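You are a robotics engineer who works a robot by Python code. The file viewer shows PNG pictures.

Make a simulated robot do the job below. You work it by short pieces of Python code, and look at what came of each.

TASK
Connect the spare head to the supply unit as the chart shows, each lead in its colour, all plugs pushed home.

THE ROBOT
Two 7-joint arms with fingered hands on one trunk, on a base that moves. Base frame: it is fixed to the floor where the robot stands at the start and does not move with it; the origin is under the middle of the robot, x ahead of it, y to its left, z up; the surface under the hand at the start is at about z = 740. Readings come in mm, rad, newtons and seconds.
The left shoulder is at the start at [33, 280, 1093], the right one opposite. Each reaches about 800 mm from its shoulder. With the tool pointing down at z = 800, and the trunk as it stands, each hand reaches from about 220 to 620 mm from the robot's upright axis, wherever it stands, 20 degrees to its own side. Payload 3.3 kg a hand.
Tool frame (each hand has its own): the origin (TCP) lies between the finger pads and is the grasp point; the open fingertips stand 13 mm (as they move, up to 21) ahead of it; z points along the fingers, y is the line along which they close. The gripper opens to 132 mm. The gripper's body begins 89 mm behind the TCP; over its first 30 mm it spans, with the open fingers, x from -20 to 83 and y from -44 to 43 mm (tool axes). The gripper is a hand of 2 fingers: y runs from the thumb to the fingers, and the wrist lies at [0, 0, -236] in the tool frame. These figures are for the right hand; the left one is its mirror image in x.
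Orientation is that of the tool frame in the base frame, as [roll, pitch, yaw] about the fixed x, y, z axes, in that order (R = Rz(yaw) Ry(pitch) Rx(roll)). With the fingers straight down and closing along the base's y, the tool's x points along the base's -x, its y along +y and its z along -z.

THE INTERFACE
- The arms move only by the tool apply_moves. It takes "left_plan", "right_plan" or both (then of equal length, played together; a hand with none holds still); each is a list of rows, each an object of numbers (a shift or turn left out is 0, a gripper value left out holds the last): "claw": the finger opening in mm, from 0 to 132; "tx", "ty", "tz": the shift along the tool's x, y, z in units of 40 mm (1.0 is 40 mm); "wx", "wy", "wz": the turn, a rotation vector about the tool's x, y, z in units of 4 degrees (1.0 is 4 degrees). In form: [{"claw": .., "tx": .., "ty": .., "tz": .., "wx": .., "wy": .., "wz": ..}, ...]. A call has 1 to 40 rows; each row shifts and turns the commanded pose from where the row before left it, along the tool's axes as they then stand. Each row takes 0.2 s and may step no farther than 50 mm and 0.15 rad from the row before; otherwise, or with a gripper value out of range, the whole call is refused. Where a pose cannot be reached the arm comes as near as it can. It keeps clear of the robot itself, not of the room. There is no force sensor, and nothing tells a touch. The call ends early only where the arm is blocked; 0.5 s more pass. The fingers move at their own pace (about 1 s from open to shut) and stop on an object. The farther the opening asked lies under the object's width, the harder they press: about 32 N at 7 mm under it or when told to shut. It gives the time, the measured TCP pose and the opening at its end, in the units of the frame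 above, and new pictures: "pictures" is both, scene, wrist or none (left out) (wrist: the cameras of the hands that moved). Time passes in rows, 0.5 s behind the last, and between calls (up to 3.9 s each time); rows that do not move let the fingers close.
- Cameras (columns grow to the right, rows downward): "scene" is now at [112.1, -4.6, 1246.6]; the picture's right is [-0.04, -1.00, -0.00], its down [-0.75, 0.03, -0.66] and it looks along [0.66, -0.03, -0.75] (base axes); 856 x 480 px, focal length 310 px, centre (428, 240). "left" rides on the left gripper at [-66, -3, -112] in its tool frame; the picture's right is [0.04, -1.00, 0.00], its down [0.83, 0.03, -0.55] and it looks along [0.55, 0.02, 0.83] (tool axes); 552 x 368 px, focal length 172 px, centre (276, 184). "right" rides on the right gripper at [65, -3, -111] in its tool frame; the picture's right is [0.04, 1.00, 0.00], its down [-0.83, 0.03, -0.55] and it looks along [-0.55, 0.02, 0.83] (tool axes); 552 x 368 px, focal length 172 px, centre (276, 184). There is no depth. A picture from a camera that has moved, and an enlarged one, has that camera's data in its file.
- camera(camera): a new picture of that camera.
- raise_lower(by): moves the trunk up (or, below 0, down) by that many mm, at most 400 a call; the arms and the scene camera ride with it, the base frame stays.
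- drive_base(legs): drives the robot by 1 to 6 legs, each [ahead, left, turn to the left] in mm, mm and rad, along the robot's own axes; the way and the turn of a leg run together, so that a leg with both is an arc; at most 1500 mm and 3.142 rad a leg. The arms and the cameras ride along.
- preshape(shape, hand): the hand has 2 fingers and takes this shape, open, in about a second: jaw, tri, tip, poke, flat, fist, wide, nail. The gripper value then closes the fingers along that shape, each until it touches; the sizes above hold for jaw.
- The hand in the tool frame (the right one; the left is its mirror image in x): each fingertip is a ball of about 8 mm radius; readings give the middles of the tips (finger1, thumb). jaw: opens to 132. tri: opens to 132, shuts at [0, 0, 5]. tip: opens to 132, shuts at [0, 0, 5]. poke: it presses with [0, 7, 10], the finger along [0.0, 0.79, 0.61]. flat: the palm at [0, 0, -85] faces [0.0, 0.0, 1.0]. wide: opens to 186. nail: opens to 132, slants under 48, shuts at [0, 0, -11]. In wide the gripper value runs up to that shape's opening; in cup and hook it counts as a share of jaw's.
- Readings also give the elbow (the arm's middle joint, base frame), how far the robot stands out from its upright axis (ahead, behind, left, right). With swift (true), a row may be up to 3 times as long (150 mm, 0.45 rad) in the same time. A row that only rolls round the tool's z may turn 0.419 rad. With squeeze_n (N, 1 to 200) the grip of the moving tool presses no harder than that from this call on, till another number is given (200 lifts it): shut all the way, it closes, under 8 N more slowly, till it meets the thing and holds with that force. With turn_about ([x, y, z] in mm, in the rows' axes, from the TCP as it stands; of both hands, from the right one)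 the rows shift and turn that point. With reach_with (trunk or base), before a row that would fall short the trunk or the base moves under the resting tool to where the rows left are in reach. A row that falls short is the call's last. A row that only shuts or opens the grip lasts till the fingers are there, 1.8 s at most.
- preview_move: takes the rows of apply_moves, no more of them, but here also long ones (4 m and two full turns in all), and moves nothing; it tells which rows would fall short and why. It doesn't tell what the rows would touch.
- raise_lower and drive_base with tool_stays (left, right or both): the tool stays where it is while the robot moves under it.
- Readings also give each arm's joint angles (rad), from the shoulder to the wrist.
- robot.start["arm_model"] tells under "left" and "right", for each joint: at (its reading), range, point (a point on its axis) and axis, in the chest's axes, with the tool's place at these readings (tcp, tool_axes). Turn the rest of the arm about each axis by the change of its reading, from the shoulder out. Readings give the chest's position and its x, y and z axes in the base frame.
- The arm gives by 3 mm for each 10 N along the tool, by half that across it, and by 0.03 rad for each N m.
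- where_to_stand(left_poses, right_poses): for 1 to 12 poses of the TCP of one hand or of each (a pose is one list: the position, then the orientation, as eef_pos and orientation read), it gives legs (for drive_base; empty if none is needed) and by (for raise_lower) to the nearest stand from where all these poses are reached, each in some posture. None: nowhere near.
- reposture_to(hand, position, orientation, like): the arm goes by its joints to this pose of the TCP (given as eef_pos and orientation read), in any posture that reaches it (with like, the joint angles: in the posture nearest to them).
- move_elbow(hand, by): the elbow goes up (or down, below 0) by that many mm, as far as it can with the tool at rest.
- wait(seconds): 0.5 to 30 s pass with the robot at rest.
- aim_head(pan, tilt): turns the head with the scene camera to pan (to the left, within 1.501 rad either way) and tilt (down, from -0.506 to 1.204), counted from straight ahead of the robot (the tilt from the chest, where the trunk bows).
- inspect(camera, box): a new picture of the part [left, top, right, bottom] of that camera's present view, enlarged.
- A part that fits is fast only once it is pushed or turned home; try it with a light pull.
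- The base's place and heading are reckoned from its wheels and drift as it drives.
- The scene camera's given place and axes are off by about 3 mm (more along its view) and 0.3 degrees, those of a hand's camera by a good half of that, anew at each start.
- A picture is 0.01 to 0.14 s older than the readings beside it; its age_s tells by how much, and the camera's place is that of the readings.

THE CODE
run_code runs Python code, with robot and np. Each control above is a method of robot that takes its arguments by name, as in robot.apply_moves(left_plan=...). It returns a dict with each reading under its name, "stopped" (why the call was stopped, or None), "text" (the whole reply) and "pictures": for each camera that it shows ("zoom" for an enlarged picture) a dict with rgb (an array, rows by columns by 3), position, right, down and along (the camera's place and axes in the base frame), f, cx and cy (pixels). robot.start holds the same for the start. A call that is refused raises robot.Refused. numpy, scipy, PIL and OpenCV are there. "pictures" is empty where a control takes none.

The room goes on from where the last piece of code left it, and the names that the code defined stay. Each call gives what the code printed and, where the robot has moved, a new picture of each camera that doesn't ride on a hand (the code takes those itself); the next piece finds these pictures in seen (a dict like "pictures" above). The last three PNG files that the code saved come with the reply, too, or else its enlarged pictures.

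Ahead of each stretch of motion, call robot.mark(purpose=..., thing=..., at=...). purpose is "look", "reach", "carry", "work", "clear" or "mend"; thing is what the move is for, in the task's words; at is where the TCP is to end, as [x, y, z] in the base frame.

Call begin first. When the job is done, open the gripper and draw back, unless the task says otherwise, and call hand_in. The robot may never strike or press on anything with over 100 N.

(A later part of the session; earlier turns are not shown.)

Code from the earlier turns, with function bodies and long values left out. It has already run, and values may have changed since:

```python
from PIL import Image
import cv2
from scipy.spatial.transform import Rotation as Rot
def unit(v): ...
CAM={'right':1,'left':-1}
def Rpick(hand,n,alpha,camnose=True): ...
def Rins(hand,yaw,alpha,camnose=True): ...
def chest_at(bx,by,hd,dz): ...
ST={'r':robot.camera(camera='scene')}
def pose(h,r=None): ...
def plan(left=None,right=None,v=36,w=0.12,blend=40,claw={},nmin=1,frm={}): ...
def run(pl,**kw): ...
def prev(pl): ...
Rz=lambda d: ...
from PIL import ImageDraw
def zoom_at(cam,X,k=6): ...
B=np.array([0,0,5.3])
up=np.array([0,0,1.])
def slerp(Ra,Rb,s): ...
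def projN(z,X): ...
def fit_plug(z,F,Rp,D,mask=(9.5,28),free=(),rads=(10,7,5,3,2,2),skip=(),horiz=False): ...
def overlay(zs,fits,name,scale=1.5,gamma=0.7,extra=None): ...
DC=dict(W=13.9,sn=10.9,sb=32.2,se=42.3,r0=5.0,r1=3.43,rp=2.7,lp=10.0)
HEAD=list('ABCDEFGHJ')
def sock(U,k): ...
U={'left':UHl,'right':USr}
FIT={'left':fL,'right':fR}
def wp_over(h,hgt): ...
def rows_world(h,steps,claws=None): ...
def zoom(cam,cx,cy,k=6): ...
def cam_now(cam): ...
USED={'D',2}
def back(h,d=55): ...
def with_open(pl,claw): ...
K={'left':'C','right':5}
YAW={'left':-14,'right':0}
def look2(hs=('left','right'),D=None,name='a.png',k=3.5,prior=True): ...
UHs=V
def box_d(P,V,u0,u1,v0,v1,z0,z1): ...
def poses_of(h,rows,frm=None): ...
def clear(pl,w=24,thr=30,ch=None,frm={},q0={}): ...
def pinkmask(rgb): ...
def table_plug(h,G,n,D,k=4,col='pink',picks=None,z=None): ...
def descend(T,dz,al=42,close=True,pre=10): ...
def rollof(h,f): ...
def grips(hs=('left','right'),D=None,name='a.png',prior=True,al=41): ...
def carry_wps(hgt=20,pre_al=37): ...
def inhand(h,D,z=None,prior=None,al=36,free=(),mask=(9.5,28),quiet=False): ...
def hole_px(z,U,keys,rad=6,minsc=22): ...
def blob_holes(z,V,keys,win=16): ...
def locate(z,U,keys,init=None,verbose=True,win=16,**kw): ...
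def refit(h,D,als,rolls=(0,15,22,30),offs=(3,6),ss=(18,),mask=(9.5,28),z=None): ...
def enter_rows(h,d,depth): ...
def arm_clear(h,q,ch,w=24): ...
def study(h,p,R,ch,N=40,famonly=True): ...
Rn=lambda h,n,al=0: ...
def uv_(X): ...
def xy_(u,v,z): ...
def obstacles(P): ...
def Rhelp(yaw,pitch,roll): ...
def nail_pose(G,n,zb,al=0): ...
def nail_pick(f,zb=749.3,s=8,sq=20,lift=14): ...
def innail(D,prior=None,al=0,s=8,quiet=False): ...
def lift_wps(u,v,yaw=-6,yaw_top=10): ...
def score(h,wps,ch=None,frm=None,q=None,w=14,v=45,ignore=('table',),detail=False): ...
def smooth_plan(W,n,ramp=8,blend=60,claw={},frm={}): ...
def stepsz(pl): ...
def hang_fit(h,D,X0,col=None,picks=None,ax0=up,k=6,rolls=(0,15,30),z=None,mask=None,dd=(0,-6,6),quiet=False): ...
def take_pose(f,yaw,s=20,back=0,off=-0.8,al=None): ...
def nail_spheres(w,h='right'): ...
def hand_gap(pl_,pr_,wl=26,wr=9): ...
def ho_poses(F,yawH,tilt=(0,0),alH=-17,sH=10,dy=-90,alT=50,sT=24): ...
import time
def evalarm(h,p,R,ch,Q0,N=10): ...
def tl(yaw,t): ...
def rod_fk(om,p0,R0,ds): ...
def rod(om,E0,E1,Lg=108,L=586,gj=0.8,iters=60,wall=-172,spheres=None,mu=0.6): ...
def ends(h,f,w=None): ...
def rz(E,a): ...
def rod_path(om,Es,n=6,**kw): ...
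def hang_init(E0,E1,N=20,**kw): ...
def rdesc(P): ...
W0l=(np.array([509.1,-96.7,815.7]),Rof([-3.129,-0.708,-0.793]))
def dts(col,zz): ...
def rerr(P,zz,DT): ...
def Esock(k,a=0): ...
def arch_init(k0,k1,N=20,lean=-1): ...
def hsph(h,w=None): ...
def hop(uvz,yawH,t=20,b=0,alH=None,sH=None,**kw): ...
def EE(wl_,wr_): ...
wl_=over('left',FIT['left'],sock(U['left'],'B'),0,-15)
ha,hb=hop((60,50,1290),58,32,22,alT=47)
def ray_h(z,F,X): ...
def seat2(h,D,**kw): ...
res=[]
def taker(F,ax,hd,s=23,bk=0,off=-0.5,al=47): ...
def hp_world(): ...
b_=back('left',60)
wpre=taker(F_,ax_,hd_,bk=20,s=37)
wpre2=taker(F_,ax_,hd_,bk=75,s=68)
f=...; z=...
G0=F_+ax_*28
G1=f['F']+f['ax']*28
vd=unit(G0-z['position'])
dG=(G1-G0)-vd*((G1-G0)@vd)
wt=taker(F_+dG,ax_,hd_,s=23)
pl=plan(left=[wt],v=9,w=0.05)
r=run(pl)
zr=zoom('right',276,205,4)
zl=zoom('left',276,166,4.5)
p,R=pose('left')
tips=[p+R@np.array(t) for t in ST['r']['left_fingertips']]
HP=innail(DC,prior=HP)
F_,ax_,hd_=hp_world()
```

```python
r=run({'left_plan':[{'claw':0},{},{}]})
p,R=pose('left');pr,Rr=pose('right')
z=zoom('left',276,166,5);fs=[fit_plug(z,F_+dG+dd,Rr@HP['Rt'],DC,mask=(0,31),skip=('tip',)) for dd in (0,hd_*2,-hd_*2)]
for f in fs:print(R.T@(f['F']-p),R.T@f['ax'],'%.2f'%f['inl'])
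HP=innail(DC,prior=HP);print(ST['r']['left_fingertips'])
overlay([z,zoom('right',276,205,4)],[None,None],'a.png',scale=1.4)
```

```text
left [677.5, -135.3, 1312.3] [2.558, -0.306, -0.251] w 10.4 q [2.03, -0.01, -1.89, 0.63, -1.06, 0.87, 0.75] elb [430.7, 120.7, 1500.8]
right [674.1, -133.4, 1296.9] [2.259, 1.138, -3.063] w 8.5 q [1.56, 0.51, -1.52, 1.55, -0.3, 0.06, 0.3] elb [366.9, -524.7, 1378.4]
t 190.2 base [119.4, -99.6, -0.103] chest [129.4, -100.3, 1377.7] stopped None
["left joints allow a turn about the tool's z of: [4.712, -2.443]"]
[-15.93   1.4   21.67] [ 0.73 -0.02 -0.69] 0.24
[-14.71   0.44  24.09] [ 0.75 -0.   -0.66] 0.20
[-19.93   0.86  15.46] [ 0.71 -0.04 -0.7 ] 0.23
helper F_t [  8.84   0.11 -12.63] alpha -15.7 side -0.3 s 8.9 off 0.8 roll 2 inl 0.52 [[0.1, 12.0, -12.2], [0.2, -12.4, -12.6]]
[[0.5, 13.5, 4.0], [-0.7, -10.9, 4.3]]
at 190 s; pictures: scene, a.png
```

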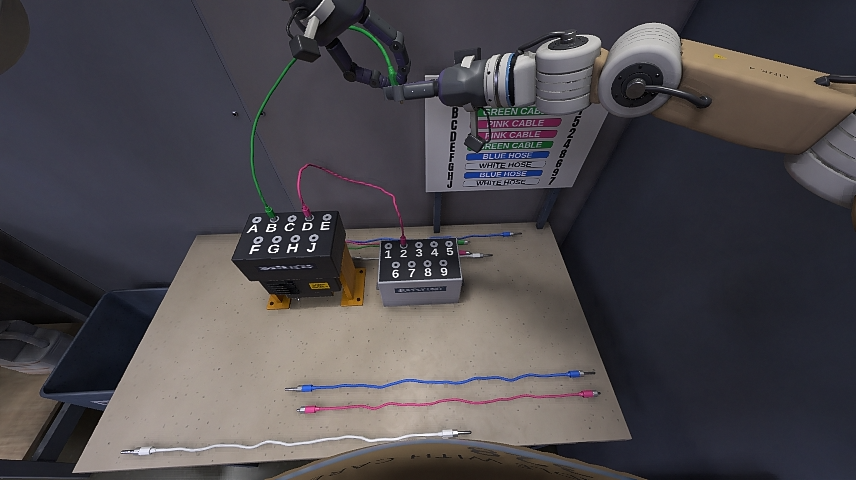

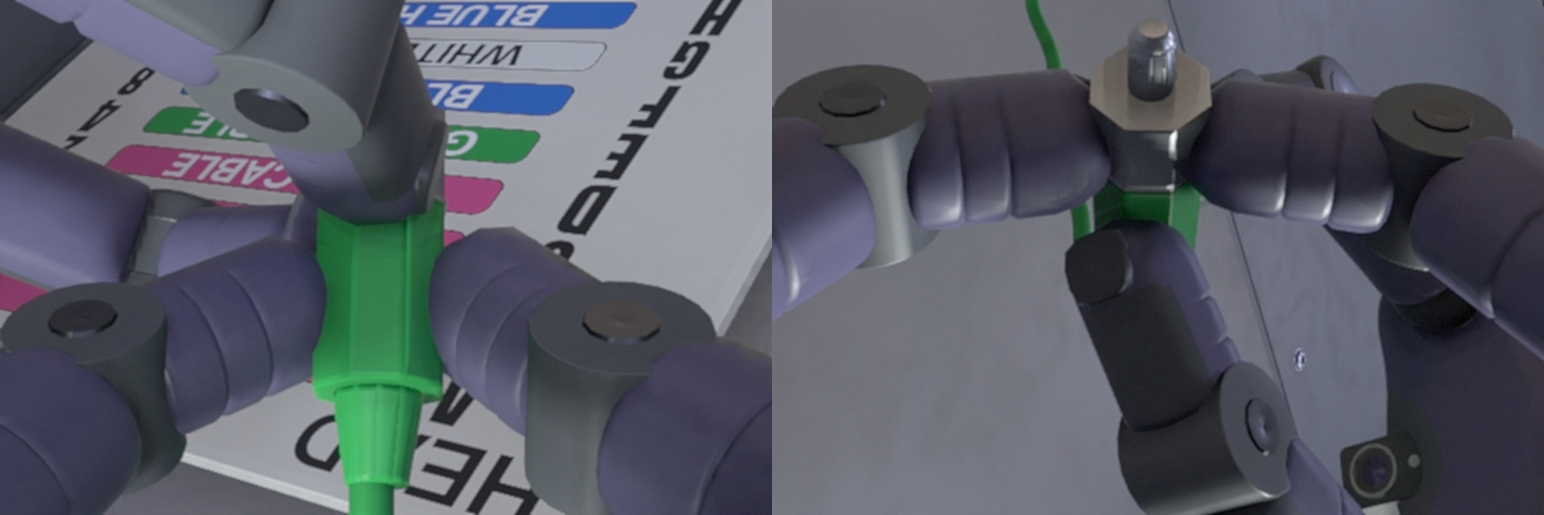

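```python
def ev(h,w,ch,Q0s,N=10):
    b=max([evalarm(h,*w,ch,np.array(q),N=N) for q in Q0s],key=lambda t:t[0])
    return '--' if b[4] is None else '%.2f/%d%s'%(b[1],b[2],b[3][:2])
QL=[[1.6,0.1,-2.2,1.2,-0.8,0,0.2],[1.0,0.1,-2.0,1.0,0,0,0.]];QR=[[1.9,0.1,-2.2,1.6,-1.2,0.1,0.4],[1.0,0.3,-1.8,1.6,-0.3,0.1,0.],[2.4,0.2,-1.8,1.6,-1,0.4,-0.4]]
fk_=dict(FIT['left']);t0=time.time()
for dz in (0,100,170,230,285):
    ch=chest_at(119.4-dz*0.04,-99.6,-5.9,dz);print('dz',dz)
    for k in (1,3,4,5,6,7,8,9):
        X=sock(U['right'],k);print('   S',k,[ev('left',(X+up*21-Rins('left',yw,47)@B,Rins('left',yw,47)),ch,QL,6) for yw in (-15,-30,-45)],end='')
        if k in(5,9):print()
    print('   pick',[ev('right',nail_pose(np.array([x,y,0]),np.array([-0.1,-1,0]),749.3),ch,QR) for x,y in ((315,-516),(361,-505),(288,-181))])
    print('   hang',[ev('right',(np.array([530,-179,1402.]),Rhelp(22,p_,0)),ch,QR) for p_ in (0,30,58)],'take',ev('left',W0l,ch,QL),'HO',ev('right',ha,ch,QR),ev('left',hb,ch,QL))
print(time.time()-t0)
```

```text
dz 0
   S 1 ['0.46/34pl', '0.55/19he', '0.51/-4he']   S 3 ['0.17/25pl', '0.43/19pl', '0.55/15pl']   S 4 ['0.13/33pl', '0.30/20pl', '0.40/13pl']   S 5 ['--', '0.14/45su', '0.26/43su']
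   S 6 ['0.34/47su', '0.48/45he', '0.62/29he']   S 7 ['0.32/47su', '0.52/47su', '0.64/47su']   S 8 ['0.21/47su', '0.39/47su', '0.55/47su']   S 9 ['0.09/47su', '0.28/47su', '0.42/47su']
   pick ['0.13/-84rw', '0.25/-63rw', '0.15/38ta']
   hang ['0.25/99rw', '--', '--'] take 0.26/81su HO 0.69/134rw --
dz 100
   S 1 ['0.50/34pl', '0.64/19he', '0.73/-4he']   S 3 ['0.32/25pl', '0.43/19pl', '0.54/15pl']   S 4 ['0.18/33pl', '0.32/20pl', '0.09/13pl']   S 5 ['0.02/47su', '0.15/45su', '0.24/43su']
   S 6 ['0.42/47su', '0.35/45he', '0.52/29he']   S 7 ['0.38/47su', '0.56/47su', '0.71/47su']   S 8 ['0.30/47su', '0.43/47su', '0.57/47su']   S 9 ['0.19/47su', '0.32/47su', '0.42/47su']
   pick ['0.41/-74rw', '0.43/-53rw', '0.20/38ta']
   hang ['0.29/91rw', '0.16/132rw', '0.01/147pa'] take 0.49/81su HO 0.81/100rw --
dz 170
   S 1 ['0.58/34pl', '0.69/19he', '0.74/-4he']   S 3 ['0.31/25pl', '0.40/19pl', '0.48/15pl']   S 4 ['0.14/33pl', '0.28/20pl', '0.34/13pl']   S 5 ['--', '0.08/45su', '0.14/43su']
   S 6 ['0.60/47su', '0.73/45he', '0.82/29he']   S 7 ['0.45/47su', '0.60/47su', '0.69/47su']   S 8 ['0.34/47su', '0.47/47su', '0.56/47su']   S 9 ['0.20/47su', '0.33/47su', '0.41/47su']
   pick ['0.62/-59rw', '0.57/-37rw', '0.29/38ta']
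   hang ['0.14/113rw', '0.25/112rw', '0.10/146pa'] take 0.68/81su HO 0.85/88rw 0.12/190wa
dz 230
   S 1 ['0.53/34pl', '0.62/19he', '0.64/-4he']   S 3 ['0.22/25pl', '0.31/19pl', '0.37/15pl']   S 4 ['--', '0.14/20pl', '0.13/13pl']   S 5 ['--', '--', '--']
   S 6 ['0.57/47su', '0.70/45he', '0.76/29he']   S 7 ['0.46/47su', '0.56/47su', '0.64/47su']   S 8 ['0.29/47su', '0.44/47su', '0.51/47su']   S 9 ['0.14/47su', '0.29/47su', '0.34/47su']
   pick ['0.78/-38rw', '0.70/-15rw', '0.35/38ta']
   hang ['0.04/116rw', '0.32/108rw', '0.21/145pa'] take 0.82/81su HO 0.86/84rw 0.34/190wa
dz 285
   S 1 ['0.40/34pl', '0.44/19he', '0.28/-4he']   S 3 ['--', '--', '--']   S 4 ['--', '--', '--']   S 5 ['--', '--', '--']
   S 6 ['0.52/47su', '0.62/45he', '0.67/29he']   S 7 ['0.38/47su', '0.49/47su', '0.55/47su']   S 8 ['0.20/47su', '0.34/47su', '0.40/47su']   S 9 ['--', '0.15/47su', '0.23/47su']
   pick ['0.78/-9rw', '0.76/17rw', '0.37/38ta']
   hang ['--', '0.29/116rw', '0.31/145pa'] take 0.71/81su HO 0.85/86rw 0.43/190wa
8.090625047683716
at 190 s; pictures: none, as the robot has not moved
```

```python
def ev2(h,w,ch,Q0s,N=6):
    b=max([evalarm(h,*w,ch,np.array(q),N=N) for q in Q0s],key=lambda t:t[0]);return (-1,-99) if b[4] is None else (b[1],b[2])
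def stand(ub,hd,dz,vb=594):
    X=xy_(ub,vb,0);return chest_at(X[0]-dz*0.04,X[1],hd,dz)
print(uv_(np.array([119.4,-99.6,0])));t0=time.time()
def ins(k,yw):
    X=sock(U['left'] if k in HEAD else U['right'],k);R=Rins('left',yw,47);return X+up*21-R@B,R
for dz in (200,285):
  for hd in (-6,-18,-30):
    for ub in (20,76,130):
        ch=stand(ub,hd,dz)
        print(dz,hd,ub,'S',['%.2f'%ev2('left',ins(k,-12),ch,QL[:1])[0] for k in (3,5,6,9)],'H',['%.2f'%ev2('left',ins(k,-12),ch,QL[:1]+[[1.4,0.8,-1.8,1.6,-.5,-.3,.4]])[0] for k in 'AF'],
          'pick',['%.2f/%d'%ev2('right',nail_pose(np.array([x,y,0]),np.array([-0.1,-1,0]),749.3,al=5),ch,QR) for x,y in ((315,-516),(361,-505),(288,-181))],'HO %.2f %.2f'%(ev2('right',ha,ch,QR[1:2])[0],ev2('left',hb,ch,QL[:1])[0]))
print(time.time()-t0);print(ST['r']['text'][-900:])
```

```text
[ 76.24 596.     0.  ]
200 -6 20 S ['-1.00', '-1.00', '0.33', '-1.00'] H ['0.65', '0.58'] pick ['0.70/-3', '0.62/16', '0.30/37'] HO 0.83 0.07
200 -6 76 S ['0.23', '-1.00', '0.54', '0.09'] H ['0.69', '0.61'] pick ['0.62/-40', '0.57/-16', '0.24/37'] HO 0.88 0.26
200 -6 130 S ['0.45', '0.11', '0.73', '0.32'] H ['0.79', '0.68'] pick ['0.54/-64', '0.51/-37', '0.10/37'] HO 0.72 0.28
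200 -18 20 S ['0.36', '-1.00', '0.43', '0.21'] H ['0.61', '0.32'] pick ['0.58/15', '0.55/37', '0.27/37'] HO 0.67 0.50
200 -18 76 S ['0.59', '0.25', '0.47', '0.33'] H ['0.67', '0.37'] pick ['0.53/-20', '0.51/10', '0.15/37'] HO 0.53 0.50
200 -18 130 S ['0.77', '0.44', '0.62', '0.61'] H ['0.76', '0.46'] pick ['0.50/-44', '0.48/-13', '-1.00/-99'] HO 0.37 0.46
200 -30 20 S ['0.69', '0.33', '0.52', '0.44'] H ['0.39', '0.13'] pick ['0.56/37', '0.49/37', '0.18/37'] HO 0.23 0.44
200 -30 76 S ['0.71', '0.50', '0.25', '0.25'] H ['0.46', '0.21'] pick ['0.50/16', '0.48/37', '0.04/37'] HO 0.07 0.37
200 -30 130 S ['0.57', '0.46', '0.36', '0.50'] H ['0.59', '0.33'] pick ['0.46/-12', '0.45/28', '-1.00/-99'] HO -1.00 0.29
285 -6 20 S ['-1.00', '-1.00', '0.28', '-1.00'] H ['0.88', '0.74'] pick ['0.77/37', '0.72/37', '0.46/37'] HO 0.94 0.27
285 -6 76 S ['-1.00', '-1.00', '0.47', '-1.00'] H ['0.80', '0.77'] pick ['0.83/-2', '0.76/25', '0.27/37'] HO 0.89 0.45
285 -6 130 S ['0.24', '-1.00', '0.64', '0.21'] H ['0.90', '0.84'] pick ['0.59/-24', '0.71/-1', '0.12/37'] HO 0.71 0.52
285 -18 20 S ['0.04', '-1.00', '0.59', '-1.00'] H ['0.77', '0.50'] pick ['0.67/37', '0.40/37', '0.29/37'] HO 0.67 0.60
285 -18 76 S ['0.46', '-1.00', '0.77', '0.32'] H ['0.82', '0.54'] pick ['0.72/24', '0.53/37', '0.14/37'] HO 0.53 0.57
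285 -18 130 S ['0.67', '0.33', '0.93', '0.55'] H ['0.93', '0.63'] pick ['0.47/2', '0.29/37', '-1.00/-99'] HO 0.37 0.53
285 -30 20 S ['0.60', '-0.07', '0.76', '0.36'] H ['0.56', '0.32'] pick ['0.12/37', '-1.00/-99', '0.19/37'] HO 0.23 0.51
285 -30 76 S ['0.80', '0.45', '0.68', '0.58'] H ['0.63', '0.39'] pick ['0.33/37', '0.02/37', '-1.00/-99'] HO 0.07 0.45
285 -30 130 S ['0.97', '0.69', '0.72', '0.78'] H ['0.63', '0.32'] pick ['0.43/37', '-1.00/-99', '-1.00/-99'] HO -1.00 0.37
6.569281816482544
, 1312.3]
left_orientation: [2.558, -0.306, -0.251]
left_grip_width: 10.4
left_shape: jaw
left_fingertips: [[0.5, 13.5, 4.0], [-0.7, -10.9, 4.3]]
left_joint angles: [2.033, -0.007, -1.892, 0.634, -1.058, 0.867, 0.754]
left_elbow: [430.7, 120.7, 1500.8]
right_eef_pos: [674.1, -133.4, 1296.9]
right_orientation: [2.259, 1.138, -3.063]
right_grip_width: 8.5
right_shape: nail
right_fingertips: [[0.1, 12.0, -12.2], [0.2, -12.4, -12.6]]
right_joint angles: [1.555, 0.506, -1.525, 1.552, -0.305, 0.059, 0.304]
right_elbow: [366.9, -524.7, 1378.4]
left joints allow a turn about the tool's z of: [4.712, -2.443]
trunk travel left (down, up): [-659.0, 102.0]
robot x, y, heading: [119.4, -99.6, -0.103]
stands out: [595.0, 305.0, 338.0, 461.0]
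chest position: [129.4, -100.3, 1377.7]
chest axes: [[0.9945, -0.1042, -0.0064], [0.1042, 0.9946, 0.0006], [0.0063, -0.0012, 1.0]]
head pan, tilt: [-0.051, 0.901]
at 190 s; pictures: none, as the robot has not moved
```

```python
UH,US=dict(U['left']),dict(U['right']);U0={'left':dict(UH),'right':dict(US)}
def obstacles(P,skip=()):
    S,H=U0['right'],U0['left'];o={}
    o['table']=box_d(P,S,-800,607,-175,452,0,740);o['supply']=box_d(P,S,-23,185,-20,108,740,870);o['head']=box_d(P,H,-23,185,-20,108,740,990)
    o['rwall']=box_d(P,S,607,900,-400,1500,0,2500);o['panel']=box_d(P,S,570,900,600,2500,0,2500);o['wall']=box_d(P,S,-900,900,-400,-175,0,2500)
    o['chart']=box_d(P,S,105,520,-185,-142,928,1246);o['post']=np.minimum(box_d(P,S,125,155,-185,-146,740,930),box_d(P,S,472,502,-185,-146,740,930))
    for k in USED:
        X=sock(H if k in HEAD else S,k);D=P-X;o['plug%s'%k]=np.hypot(np.hypot(D[...,0],D[...,1]),np.maximum(0,np.maximum(-D[...,2],D[...,2]-45)))-7.5
    return o
def target(k,yaw):
    global UH,US
    if K['left'] in HEAD: UH=dict(U['left'])
    else: US=dict(U['left'])
    U['left']=dict(UH if k in HEAD else US);K['left']=k;YAW['left']=yaw
def guess_fit(F,Rp,D):
    p,R=pose('left');f=dict(F=F,R=Rp,D=D,ax=Rp[:,2],tip=F-Rp[:,2]*D['lp'])
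    f['Ft']=R.T@(F-p);f['Rt']=R.T@Rp;f['tipt']=R.T@(f['tip']-p);f['axt']=R.T@f['ax'];at=-f['axt'];f['al']=np.degrees(np.arctan2(at[2],at[0]*CAM['left']));return f
target(1,-12);FIT['left']=guess_fit(F_+dG,Rr@HP['Rt'],DC);print(FIT['left']['tipt'],FIT['left']['al'])
def release_helper(extra):
    p,R=pose('right');return [(p+R@np.array([18,0,-60.]),R)]+extra
wl=wp_over('left',16);pl0,Rl0=pose('left')
Rmid=Rz(0)@slerp(Rl0,wl[1],0.45) if False else Rl0@Rot.from_rotvec(0.4*Rot.from_matrix(Rl0.T@wl[1]).as_rotvec()).as_matrix()
WL=[(np.array([700,-105,1080.]),Rmid),(wl[0]+[-5,0,45],wl[1]),wl]
wr_end=(np.array([440,-400,1050.]),Rpick('right',[0.12,-1,0],5))
prr=plan(right=release_helper([wr_end]),v=38,w=0.13,blend=60);pll=plan(left=WL,v=34,w=0.1,blend=60)
rows_r=[{'claw':30}]+prr['right_plan'];rows_l=[{}]*3+pll['left_plan'];n=max(len(rows_r),len(rows_l))
pl={'left_plan':rows_l+[{}]*(n-len(rows_l)),'right_plan':rows_r+[{}]*(n-len(rows_r))};r=prev(pl);clear(pl,thr=70)
PL=poses_of('left',pl['left_plan']);PR=poses_of('right',pl['right_plan']);print([round(hand_gap(a,b,10,30)[0]) for a,b in zip(PL,PR)])
# lead model
EB=ends('left',fk_,wl_);EB=(sock(UHs,'B')+up*42.6,EB[1]);Eh=EE(wl_,pose('right'))[1];El=ends('left',FIT['left']);D_=El[1].T@Eh[1];a2=np.degrees(np.arctan2(D_[1,0],D_[0,0]))
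for Lg in (110,125):
    om=rod(res[0][5],EB,Eh,Lg=Lg)[0];om,P,lam=rod_path(om,[(EB,Eh)]+[(EB,rz(ends('left',FIT['left'],w),a2)) for w in PL],n=1,Lg=Lg,mu=0.3);print(rdesc(P),np.degrees(om[:,2].sum()))
```

```text
[-22.67   0.17  26.83] 47.294465600876244
{'left_plan': 17, 'right_plan': 17} every row is in reach
left fingertips at the last pose, as now bent (base frame): [[714.0, -101.0, 919.0], [718.0, -78.0, 919.0]]
right fingertips at the last pose, as now bent (base frame): [[428.0, -397.0, 1060.0], [452.0, -394.0, 1060.0]]
left margin 0.37 {'supply': (37.6, 16, 0), 'head': (41.5, 16, 4), 'plug2': (5.2, 16, 8)} end q [1.2, -0.03, -2.02, 0.84, -0.44, -0.52, 0.7] elb [ 436.  116. 1261.]
right margin 0.29 {'rwall': (1.7, 6, 23)} end q [1.88, 0.54, -2.14, 2.02, -1.18, 0.04, -0.38] elb [ 357. -535. 1444.]
[9, 13, 33, 65, 90, 111, 134, 157, 178, 198, 218, 238, 255, 268, 270, 274, 279]
(-252,0,1033) (-255,-35,1075) (-256,-93,1068) (-246,-137,1031) (-218,-165,989) (-170,-172,957) (-114,-156,951) (-68,-124,966) (-35,-80,986) (-10,-28,983) (0,2,938) 3.8308183444406327
(-252,0,1033) (-252,-22,1086) (-244,-72,1114) (-220,-125,1115) (-179,-163,1098) (-127,-173,1076) (-75,-155,1057) (-35,-115,1042) (-11,-64,1025) (-1,-18,992) (0,2,938) -30.171891558032723
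at 190 s; pictures: scene
```

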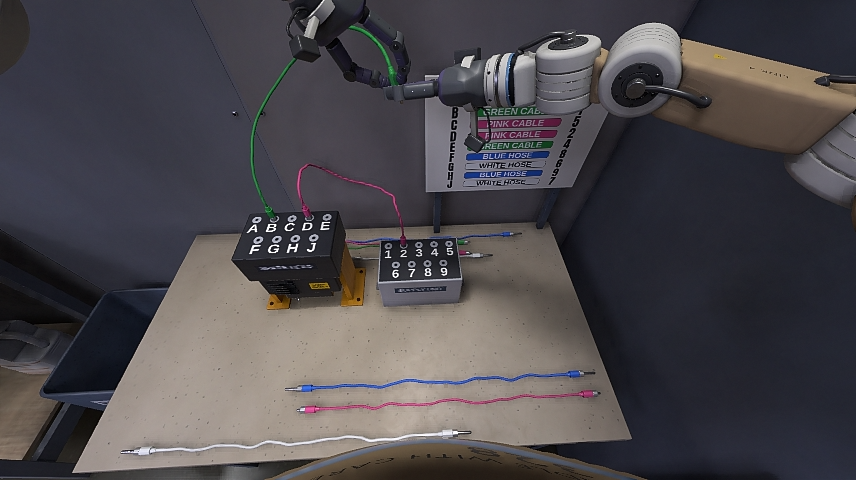

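```python
pr0,Rr0=pose('right');out=[]
def rmix(Ra,Rb,t): return Ra@Rot.from_rotvec(t*Rot.from_matrix(Ra.T@Rb).as_rotvec()).as_matrix()
for e in ((440,-400,1050),(450,-340,1000),(480,-380,950),(420,-380,900)):
  for m,t in ((None,0),((600,-260,1100),0.4),((560,-260,1150),0.7),((620,-300,1150),0.6),((600,-250,1220),0.6)):
    Re=Rpick('right',[0.12,-1,0],5);w=release_helper(([] if m is None else [(np.array(m,float),rmix(Rr0,Re,t))])+[(np.array(e,float),Re)])
    s=score('right',w);print(e,m,t,'%.2f %.0f'%s[:2],s[2],s[3].round(1))
```

```text
(440, -400, 1050) None 0 0.29 2 rwall [ 1.9  0.5 -2.1  2.  -1.2  0.  -0.4]
(440, -400, 1050) (600, -260, 1100) 0.4 0.34 17 rwall [ 1.9  0.5 -2.2  2.  -1.1  0.1 -0.4]
(440, -400, 1050) (560, -260, 1150) 0.7 0.34 20 rwall [ 1.9  0.5 -2.2  2.  -1.1  0.1 -0.4]
(440, -400, 1050) (620, -300, 1150) 0.6 0.31 20 rwall [ 2.   0.5 -2.3  2.  -1.1  0.1 -0.4]
(440, -400, 1050) (600, -250, 1220) 0.6 0.32 22 rwall [ 2.   0.5 -2.2  2.  -1.1  0.1 -0.4]
(450, -340, 1000) None 0 0.36 11 rwall [ 1.7  0.3 -2.2  1.9 -1.1 -0.  -0.3]
(450, -340, 1000) (600, -260, 1100) 0.4 0.37 17 rwall [ 1.8  0.3 -2.2  1.9 -1.1 -0.  -0.3]
(450, -340, 1000) (560, -260, 1150) 0.7 0.35 20 rwall [ 1.8  0.3 -2.2  1.9 -1.   0.  -0.3]
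(450, -340, 1000) (620, -300, 1150) 0.6 0.32 20 rwall [ 1.8  0.3 -2.2  1.9 -1.   0.  -0.3]
(450, -340, 1000) (600, -250, 1220) 0.6 0.33 22 rwall [ 1.8  0.3 -2.2  1.9 -1.   0.  -0.3]
(480, -380, 950) None 0 0.32 10 rwall [ 1.6  0.3 -2.3  1.6 -1.  -0.  -0.5]
(480, -380, 950) (600, -260, 1100) 0.4 0.28 17 rwall [ 1.6  0.3 -2.3  1.6 -1.  -0.  -0.5]
(480, -380, 950) (560, -260, 1150) 0.7 0.26 20 rwall [ 1.7  0.3 -2.3  1.6 -0.9 -0.  -0.5]
(480, -380, 950) (620, -300, 1150) 0.6 0.24 20 rwall [ 1.7  0.3 -2.3  1.6 -0.9  0.  -0.5]
(480, -380, 950) (600, -250, 1220) 0.6 0.24 22 rwall [ 1.7  0.3 -2.3  1.6 -0.9  0.  -0.5]
(420, -380, 900) None 0 0.32 2 rwall [ 1.5  0.4 -2.2  1.8 -1.  -0.3 -0.5]
(420, -380, 900) (600, -260, 1100) 0.4 0.27 17 rwall [ 1.5  0.4 -2.3  1.8 -0.9 -0.2 -0.4]
(420, -380, 900) (560, -260, 1150) 0.7 0.24 20 rwall [ 1.5  0.4 -2.3  1.8 -0.9 -0.2 -0.4]
(420, -380, 900) (620, -300, 1150) 0.6 0.22 20 rwall [ 1.5  0.4 -2.3  1.8 -0.9 -0.2 -0.4]
(420, -380, 900) (600, -250, 1220) 0.6 0.23 22 rwall [ 1.5  0.4 -2.3  1.8 -0.9 -0.2 -0.4]
at 190 s; pictures: none, as the robot has not moved
```

```python
def release_helper(extra):
    p,R=pose('right');return [(p+R@np.array([45,0,-22.]),R)]+extra
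best=[]
for e in ((500,-340,1000),(460,-330,1000)):
  for m in ((640,-250,1120),(640,-280,1180),(600,-220,1100),(650,-230,1200),(600,-280,1050)):
    for t in (0.3,0.55,0.8):
        w=release_helper([(np.array(m,float),rmix(Rr0,Re,t)),(np.array(e,float),Re)]);s=score('right',w);best.append((s[1],s[0],s[2],e,m,t,w))
best.sort(key=lambda b:-b[0])
for b in best[:8]:print('%.0f %.2f'%b[:2],b[2:6])
prr=plan(right=best[0][6],v=38,w=0.13,blend=60)
rows_r=[{'claw':30}]+prr['right_plan'];rows_l=[{}]*5+pll['left_plan'];n=max(len(rows_r),len(rows_l))
pl={'left_plan':rows_l+[{}]*(n-len(rows_l)),'right_plan':rows_r+[{}]*(n-len(rows_r))};r=prev(pl);clear(pl,thr=70)
PL=poses_of('left',pl['left_plan']);PR=poses_of('right',pl['right_plan']);print([round(hand_gap(a,b,10,30)[0]) for a,b in zip(PL,PR)])
```

```text
52 0.02 ('rwall', (460, -330, 1000), (650, -230, 1200), 0.8)
52 0.08 ('rwall', (500, -340, 1000), (650, -230, 1200), 0.8)
50 0.18 ('rwall', (500, -340, 1000), (640, -250, 1120), 0.8)
50 0.29 ('rwall', (460, -330, 1000), (650, -230, 1200), 0.55)
50 0.23 ('rwall', (460, -330, 1000), (640, -250, 1120), 0.8)
50 0.25 ('rwall', (500, -340, 1000), (650, -230, 1200), 0.55)
50 0.29 ('rwall', (460, -330, 1000), (600, -220, 1100), 0.8)
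49 0.26 ('rwall', (500, -340, 1000), (600, -220, 1100), 0.8)
{'left_plan': 22, 'right_plan': 22} every row is in reach
left fingertips at the last pose, as now bent (base frame): [[714.0, -101.0, 919.0], [718.0, -78.0, 919.0]]
right fingertips at the last pose, as now bent (base frame): [[449.0, -327.0, 1010.0], [473.0, -324.0, 1010.0]]
left margin 0.37 {'supply': (37.6, 18, 0), 'head': (41.5, 21, 4), 'plug2': (5.2, 21, 8)} end q [1.2, -0.03, -2.02, 0.84, -0.44, -0.52, 0.7] elb [ 436.  116. 1261.]
right margin 0.15 {'rwall': (51.2, 3, 23)} end q [1.85, 0.18, -2.34, 1.83, -0.91, 0.07, -0.23] elb [ 397. -443. 1438.]
[9, 18, 39, 55, 61, 58, 52, 52, 59, 68, 80, 97, 117, 135, 146, 156, 167, 173, 182, 192, 199, 202]
at 190 s; pictures: scene
```

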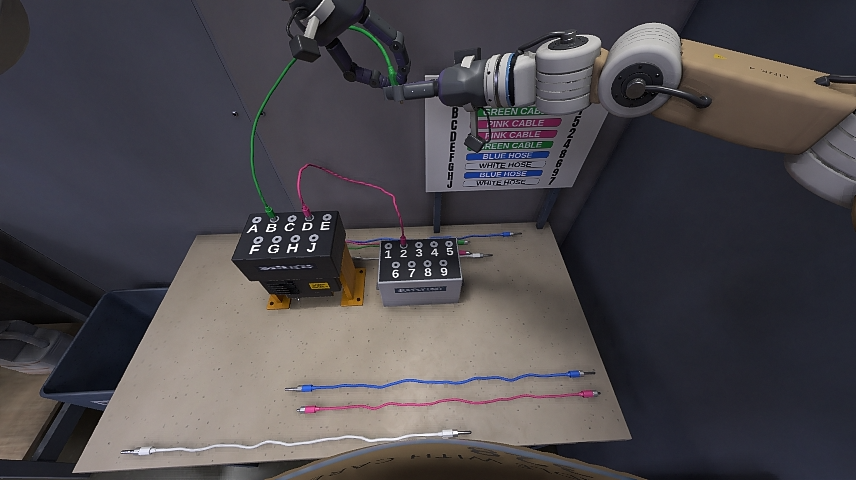

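```python
w=release_helper([(np.array([650,-230,1200.]),rmix(Rr0,Re,0.55)),(np.array([460,-330,1000.]),Re)])
prr=plan(right=w,v=38,w=0.13,blend=60)
rows_r=[{'claw':30}]+prr['right_plan'];rows_l=[{}]*5+pll['left_plan'];n=max(len(rows_r),len(rows_l))
pl={'left_plan':rows_l+[{}]*(n-len(rows_l)),'right_plan':rows_r+[{}]*(n-len(rows_r))};r=prev(pl)
print([round(hand_gap(a,b,10,30)[0]) for a,b in zip(poses_of('left',pl['left_plan']),poses_of('right',pl['right_plan']))])
if 'short' not in r['text']:
    robot.mark(purpose='carry',thing='green lead plug to supply socket 1',at=wl[0].tolist())
    r=run(pl);d=look2(('left',))['left']
```

```text
{'left_plan': 19, 'right_plan': 19} every row is in reach
left fingertips at the last pose, as now bent (base frame): [[714.0, -101.0, 919.0], [718.0, -78.0, 919.0]]
right fingertips at the last pose, as now bent (base frame): [[449.0, -327.0, 1010.0], [472.0, -324.0, 1010.0]]
[9, 18, 39, 58, 66, 68, 67, 70, 76, 93, 112, 127, 142, 159, 175, 192, 195, 198, 202]
left [715.4, -87.2, 921.1] [3.098, -0.739, -0.177] w 10.5 q [1.22, -0.02, -2.04, 0.88, -0.45, -0.53, 0.74] elb [436.1, 118.6, 1265.1]
right [461.2, -327.7, 998.0] [-3.141, -0.085, -1.453] w 30.6 q [1.8, 0.22, -2.25, 1.82, -0.99, 0.04, -0.25] elb [393.6, -450.4, 1421.8]
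t 196.1 base [119.4, -99.6, -0.103] chest [127.9, -100.1, 1377.9] stopped None
["left joints allow a turn about the tool's z of: [4.189, -3.665]", "right joints allow a turn about the tool's z of: [3.316, -2.793]"]
left tip_t [-23.25   0.48  27.38] alpha 44.3 side -2.1 s 22.3 off -0.4 roll 0 inl 0.66 rms 0.30 
holes [3, 4, 6, 7, 1] o [720.14 -88.98 868.24] th -6.17 rms 0.048
left tip minus hole [-3.83 -0.08 17.  ] tilt deg [ 3.25 -0.94]
at 196 s; pictures: scene, a.png
```

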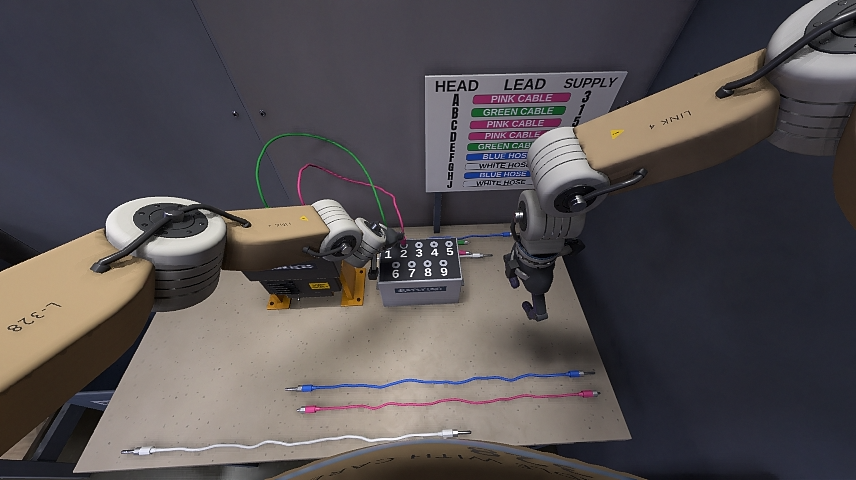

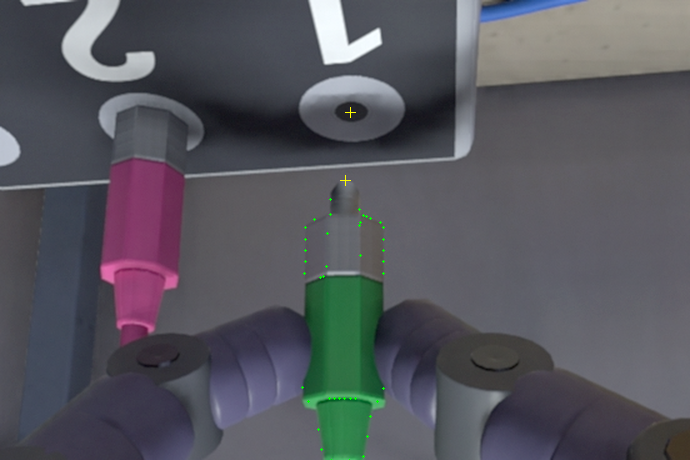

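```python
YAW['left']=-13
clear(plan(left=[wp_over('left',-10)],v=8),w=10,thr=20);clear(plan(left=[wp_over('left',-10)],v=8),w=19,thr=20)
r=run(plan(left=[wp_over('left',6)],v=8,w=0.03));d=look2(('left',))['left']
```

```text
left margin 0.33 {'supply': (11.0, 5, 0), 'plug2': (4.3, 3, 10)} end q [1.12, -0.07, -2.12, 0.71, -0.28, -0.48, 0.68] elb [ 421.  107. 1238.]
left margin 0.33 {'supply': (10.8, 5, 0), 'plug2': (1.0, 3, 10)} end q [1.12, -0.07, -2.12, 0.71, -0.28, -0.48, 0.68] elb [ 421.  107. 1238.]
left [716.4, -86.9, 910.1] [3.095, -0.796, -0.194] w 10.5 q [1.18, -0.02, -2.1, 0.86, -0.33, -0.55, 0.7] elb [430.7, 121.1, 1253.4]
right [460.1, -327.1, 998.5] [-3.139, -0.085, -1.453] w 30.6 q [1.8, 0.22, -2.25, 1.82, -0.99, 0.04, -0.25] elb [391.7, -449.3, 1429.2]
t 197.2 base [119.4, -99.6, -0.103] chest [127.8, -100.2, 1377.9] stopped None
["left joints allow a turn about the tool's z of: [4.189, -3.665]"]
left tip_t [-23.29   0.52  27.53] alpha 43.9 side -2.0 s 22.5 off -0.1 roll 0 inl 0.80 rms 0.34 
holes [3, 4, 6, 7, 1] o [718.43 -88.37 869.19] th -6.22 rms 0.078
left tip minus hole [ 0.9  -0.94  5.05] tilt deg [ 0.42 -0.24]
at 197 s; pictures: scene, a.png
```

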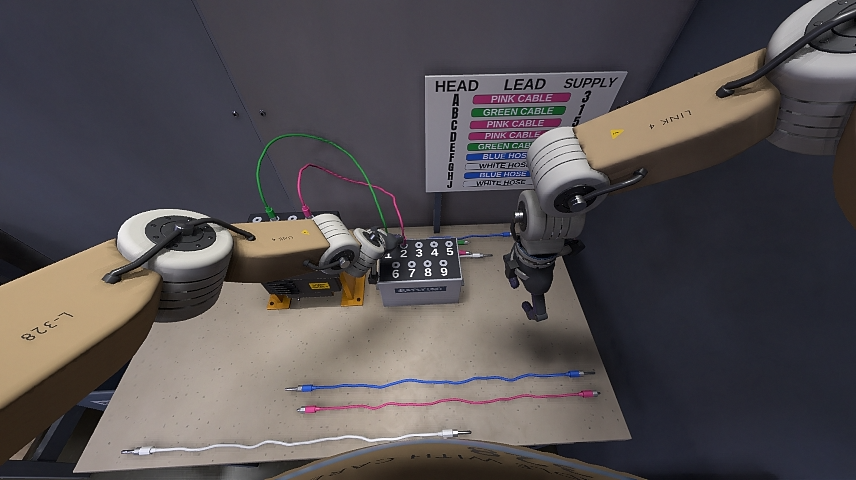

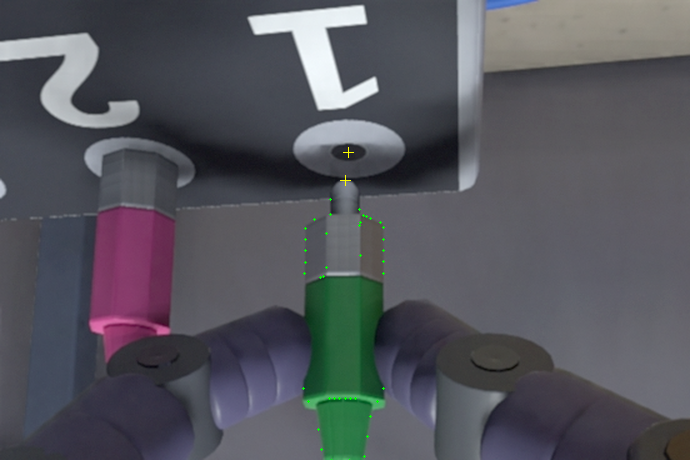

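```python
robot.mark(purpose='work',thing='push green plug into supply socket 1',at=(pose('left')[0]-up*15).tolist())
z0=pose('left')[0][2]-d[2]
r=run({'left_plan':enter_rows('left',d,7)});g,d=seat2('left',DC);print('depth by tcp',z0-pose('left')[0][2])
def shot(name='a.png',k=4,others=[]): overlay(others+[zoom_at('left',FIT['left']['F'],k)],[None]*(len(others)+1),name,scale=1.2,extra=[None]*len(others)+[[FIT['left']['F'],sock(U['left'],K['left'])]])
shot()
```

```text
left [715.8, -85.9, 900.4] [3.093, -0.799, -0.191] w 10.8 q [1.15, -0.04, -2.11, 0.8, -0.3, -0.53, 0.69] elb [426.4, 117.9, 1247.2]
right [459.9, -327.2, 998.5] [-3.141, -0.085, -1.453] w 30.6 q [1.8, 0.22, -2.25, 1.82, -0.99, 0.04, -0.25] elb [391.7, -449.3, 1429.2]
t 198.8 base [119.4, -99.6, -0.103] chest [127.0, -100.2, 1377.9] stopped None
["left joints allow a turn about the tool's z of: [4.189, -3.491]"]
left tip_t [-23.53   0.71  26.53] alpha 43.3 side -1.5 s 22.0 off -0.7 roll -1 inl 0.74 rms 0.33 
holes [3, 4, 6, 7] o [719.09 -88.69 868.72] th -6.11 rms 0.028
left nut face minus hole [-1.    0.39  6.06]
  gap along the sight line 5.60 tilt [0.93 0.27] tcp [715.8 -85.9 900.4]
depth by tcp 4.65004546815419
at 199 s; pictures: scene, a.png
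```

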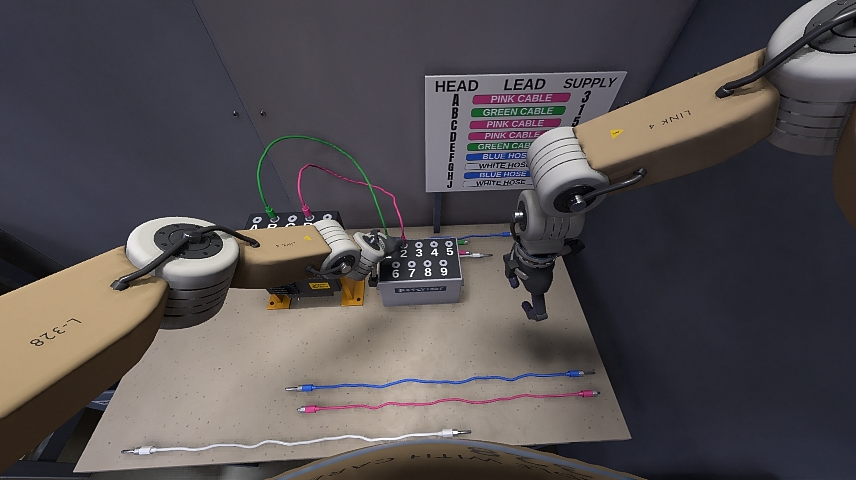

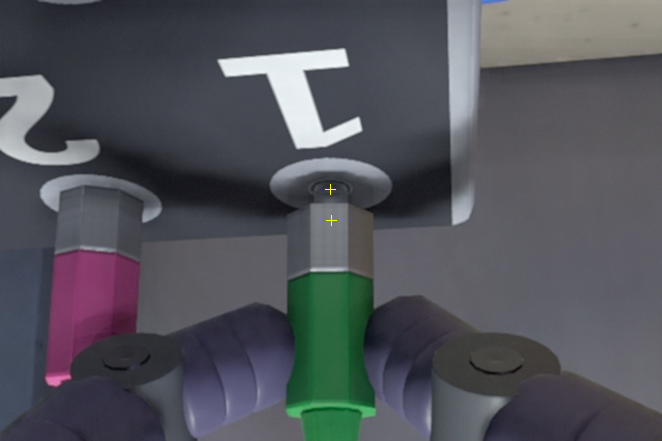

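```python
r=run({'left_plan':rows_world('left',[(0,0,-2.5),(0,0,-3),(0,0,-3)])+[{}]});g,d=seat2('left',DC);print('depth by tcp',z0-pose('left')[0][2],'commanded 15.5');shot()
```

```text
left [716.7, -85.4, 894.4] [3.092, -0.801, -0.188] w 11.0 q [1.12, -0.06, -2.11, 0.75, -0.28, -0.51, 0.68] elb [419.8, 112.3, 1242.1]
right [459.7, -327.2, 998.5] [-3.141, -0.085, -1.453] w 30.6 q [1.79, 0.22, -2.25, 1.82, -0.99, 0.04, -0.25] elb [393.8, -450.5, 1425.7]
t 199.7 base [119.4, -99.6, -0.103] chest [126.0, -99.6, 1378.3] stopped None
["left joints allow a turn about the tool's z of: [4.014, -3.491]"]
left tip_t [-23.84   0.59  25.75] alpha 41.9 side -1.9 s 21.7 off -0.7 roll -0 inl 0.71 rms 0.38 
holes [3, 4, 6] o [718.91 -87.72 869.17] th -5.97 rms 0.019
left nut face minus hole [-0.38  0.08 -0.08]
  gap along the sight line -0.24 tilt [ 2.11 -0.38] tcp [716.7 -85.4 894.4]
depth by tcp 10.65004546815419 commanded 15.5
at 200 s; pictures: scene, a.png
```

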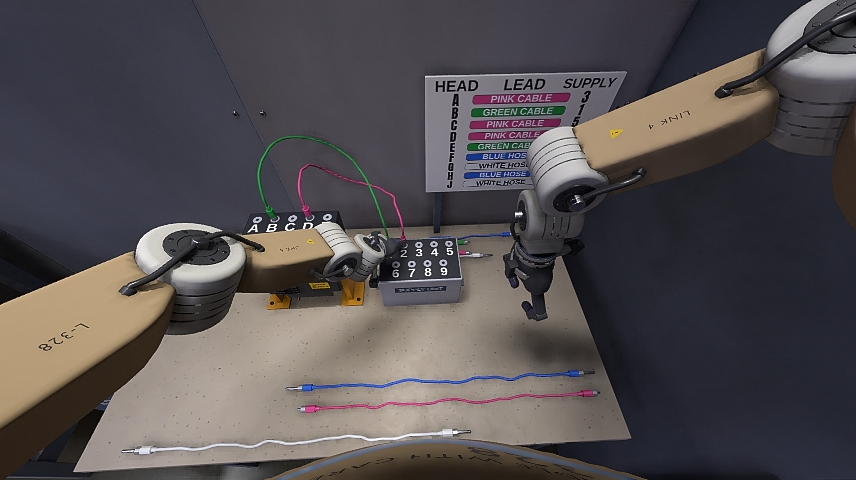

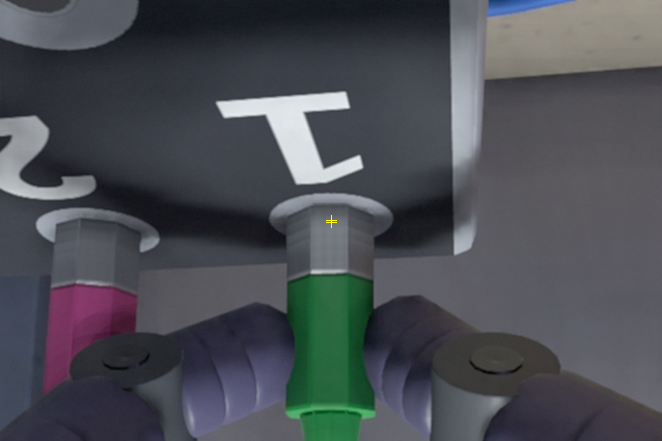

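```python
r=run({'left_plan':rows_world('left',[(0,0,3.5),(0,0,3.8)])+[{}]});g,d=seat2('left',DC);shot()
zs=zoom('scene',485,250,6);overlay([zs],[None],'b.png',scale=1.6)
zr=zoom_at('right',xy_(280,-70,746),3);overlay([zr],[None],'c.png',scale=1.8)
```

```text
left [715.7, -86.7, 896.2] [3.097, -0.793, -0.195] w 10.5 q [1.16, -0.05, -2.14, 0.8, -0.31, -0.52, 0.73] elb [428.3, 115.8, 1247.5]
right [460.4, -327.0, 998.4] [-3.141, -0.085, -1.453] w 30.6 q [1.8, 0.22, -2.25, 1.83, -1.0, 0.04, -0.24] elb [393.4, -451.1, 1426.0]
t 201.2 base [119.4, -99.6, -0.103] chest [129.6, -100.1, 1376.4] stopped None
["left joints allow a turn about the tool's z of: [4.189, -3.491]"]
left tip_t [-24.75   0.66  27.23] alpha 38.1 side -1.2 s 23.3 off 2.0 roll 0 inl 0.54 rms 0.38 
holes [3, 4, 6] o [719.   -89.47 868.96] th -6.13 rms 0.030
left nut face minus hole [-0.63  0.41  0.18]
  gap along the sight line -0.13 tilt [ 6.38 -0.86] tcp [715.7 -86.7 896.2]
at 201 s; pictures: scene, a.png, b.png, c.png
```

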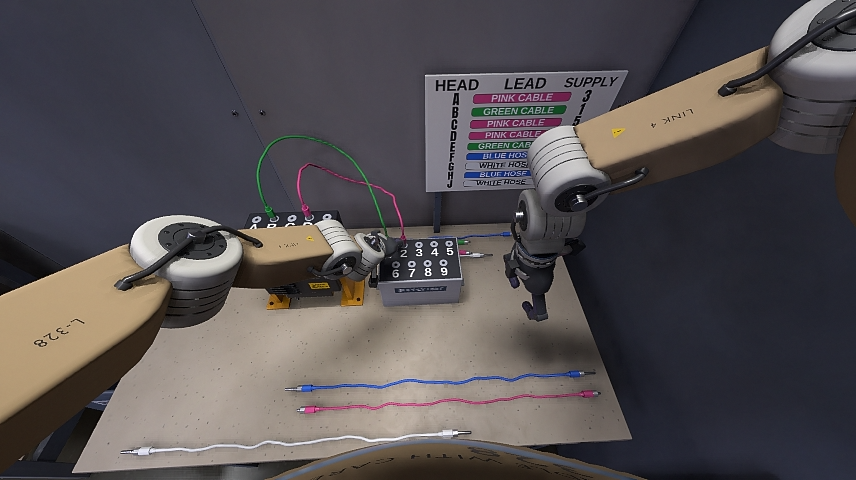

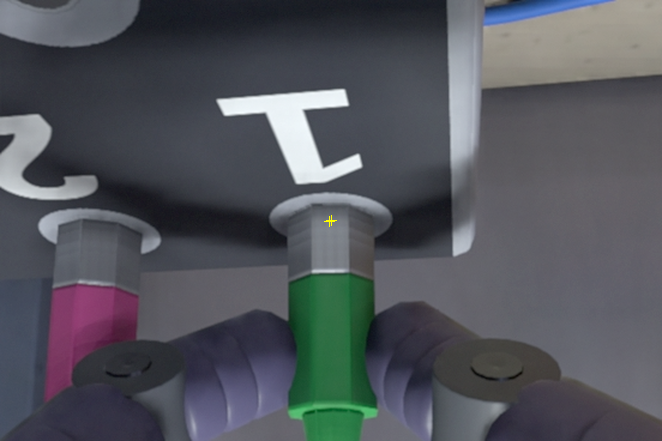

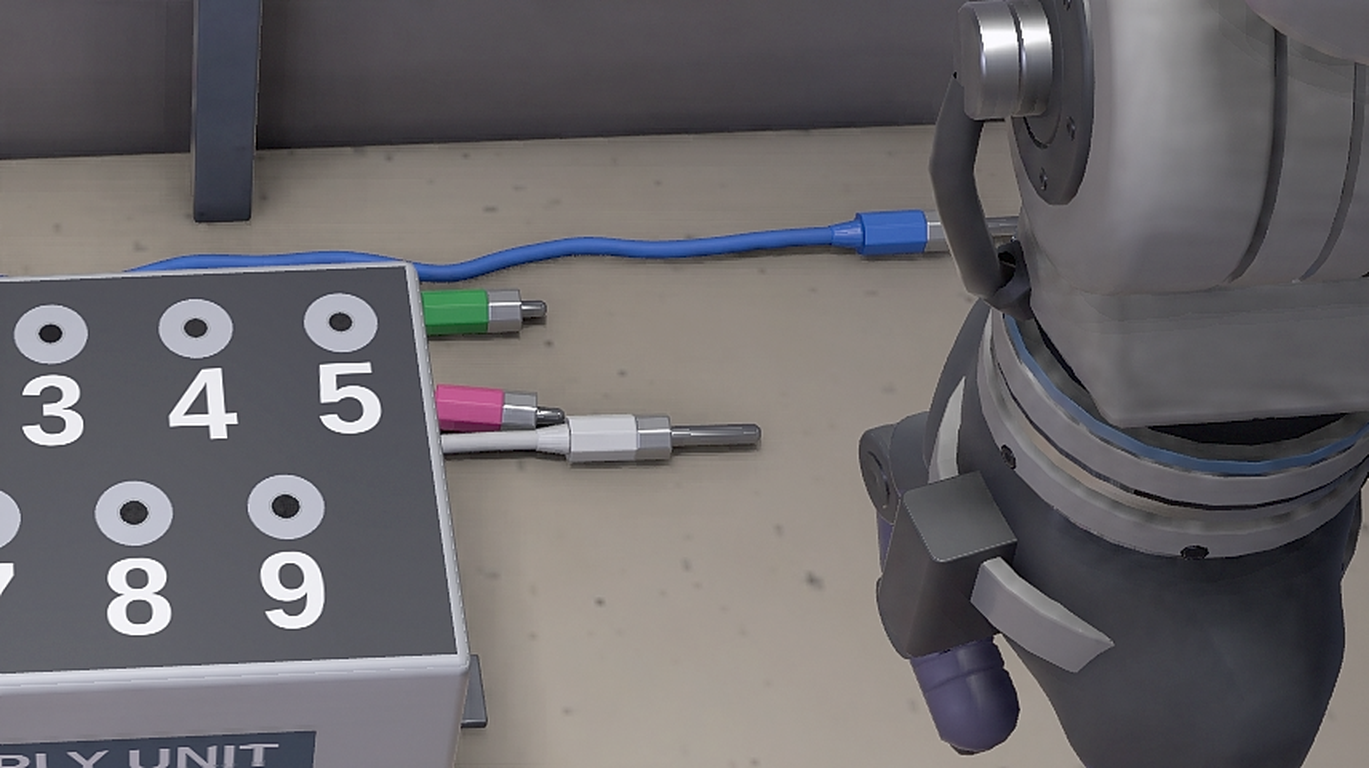

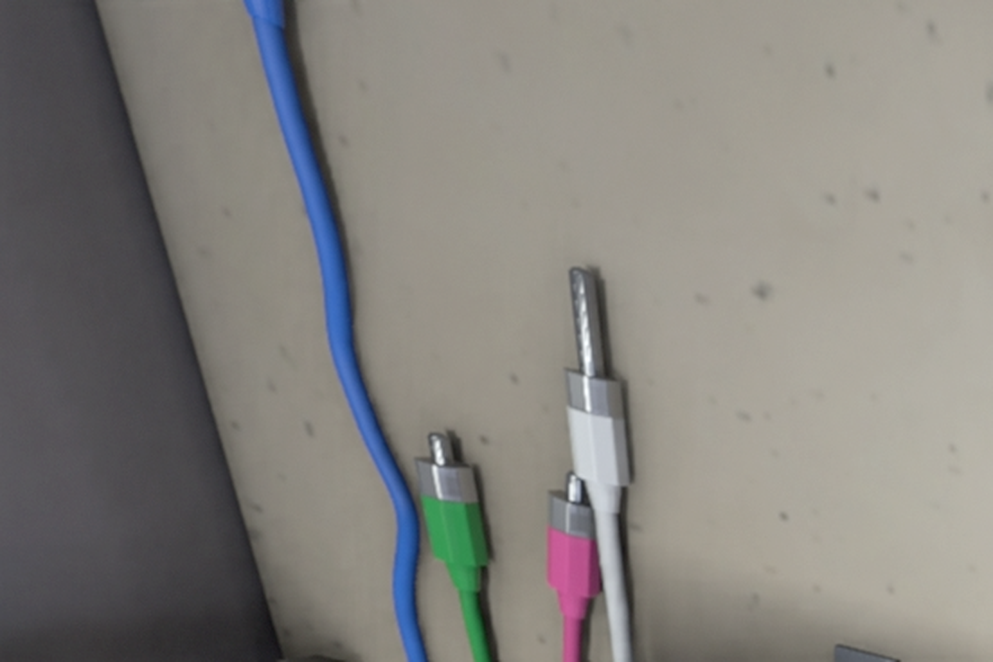

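```python
USED.add(1)
def uvmap(z,u0,u1,v0,v1,zz=746,s=0.3,step=20,gamma=0.7):
    us=np.arange(u0,u1,s);vs=np.arange(v0,v1,s);Uu,Vv=np.meshgrid(us,vs);o=xy_(0,0,zz);eu=xy_(1,0,zz)-o;ev_=xy_(0,1,zz)-o
    X=o+Uu[...,None]*eu+Vv[...,None]*ev_;q=projN(z,X.reshape(-1,3)).reshape(*Uu.shape,2).astype(np.float32)-0.5
    im=cv2.remap(z['rgb'],q[...,0],q[...,1],cv2.INTER_CUBIC);im=Image.fromarray((255*(im/255.)**gamma).astype(np.uint8));d=ImageDraw.Draw(im)
    for u in range(int(np.ceil(u0/step))*step,u1,step):d.line([(u-u0)/s,0,(u-u0)/s,8],fill='yellow');d.text(((u-u0)/s+2,8),str(u),fill='yellow')
    for v in range(int(np.ceil(v0/step))*step,v1,step):d.line([0,(v-v0)/s,8,(v-v0)/s],fill='yellow');d.text((10,(v-v0)/s-5),str(v),fill='yellow')
    for u in range(int(np.ceil(u0/step))*step,u1,step):
        for v in range(int(np.ceil(v0/step))*step,v1,step):d.point([(u-u0)/s,(v-v0)/s],fill='red');d.ellipse([(u-u0)/s-1,(v-v0)/s-1,(u-u0)/s+1,(v-v0)/s+1],fill='red')
    return im
zr=zoom_at('right',xy_(290,-80,746),1.9);uvmap(zr,100,460,-180,0,s=0.28).save('a.png')
overlay([cam_now('right')],[None],'b.png',scale=2)
uvmap(zoom('scene',330,250,2.5),-520,120,-190,20,s=0.45,step=40).save('c.png')
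```

```text
at 201 s; pictures: a.png, b.png, c.png
```

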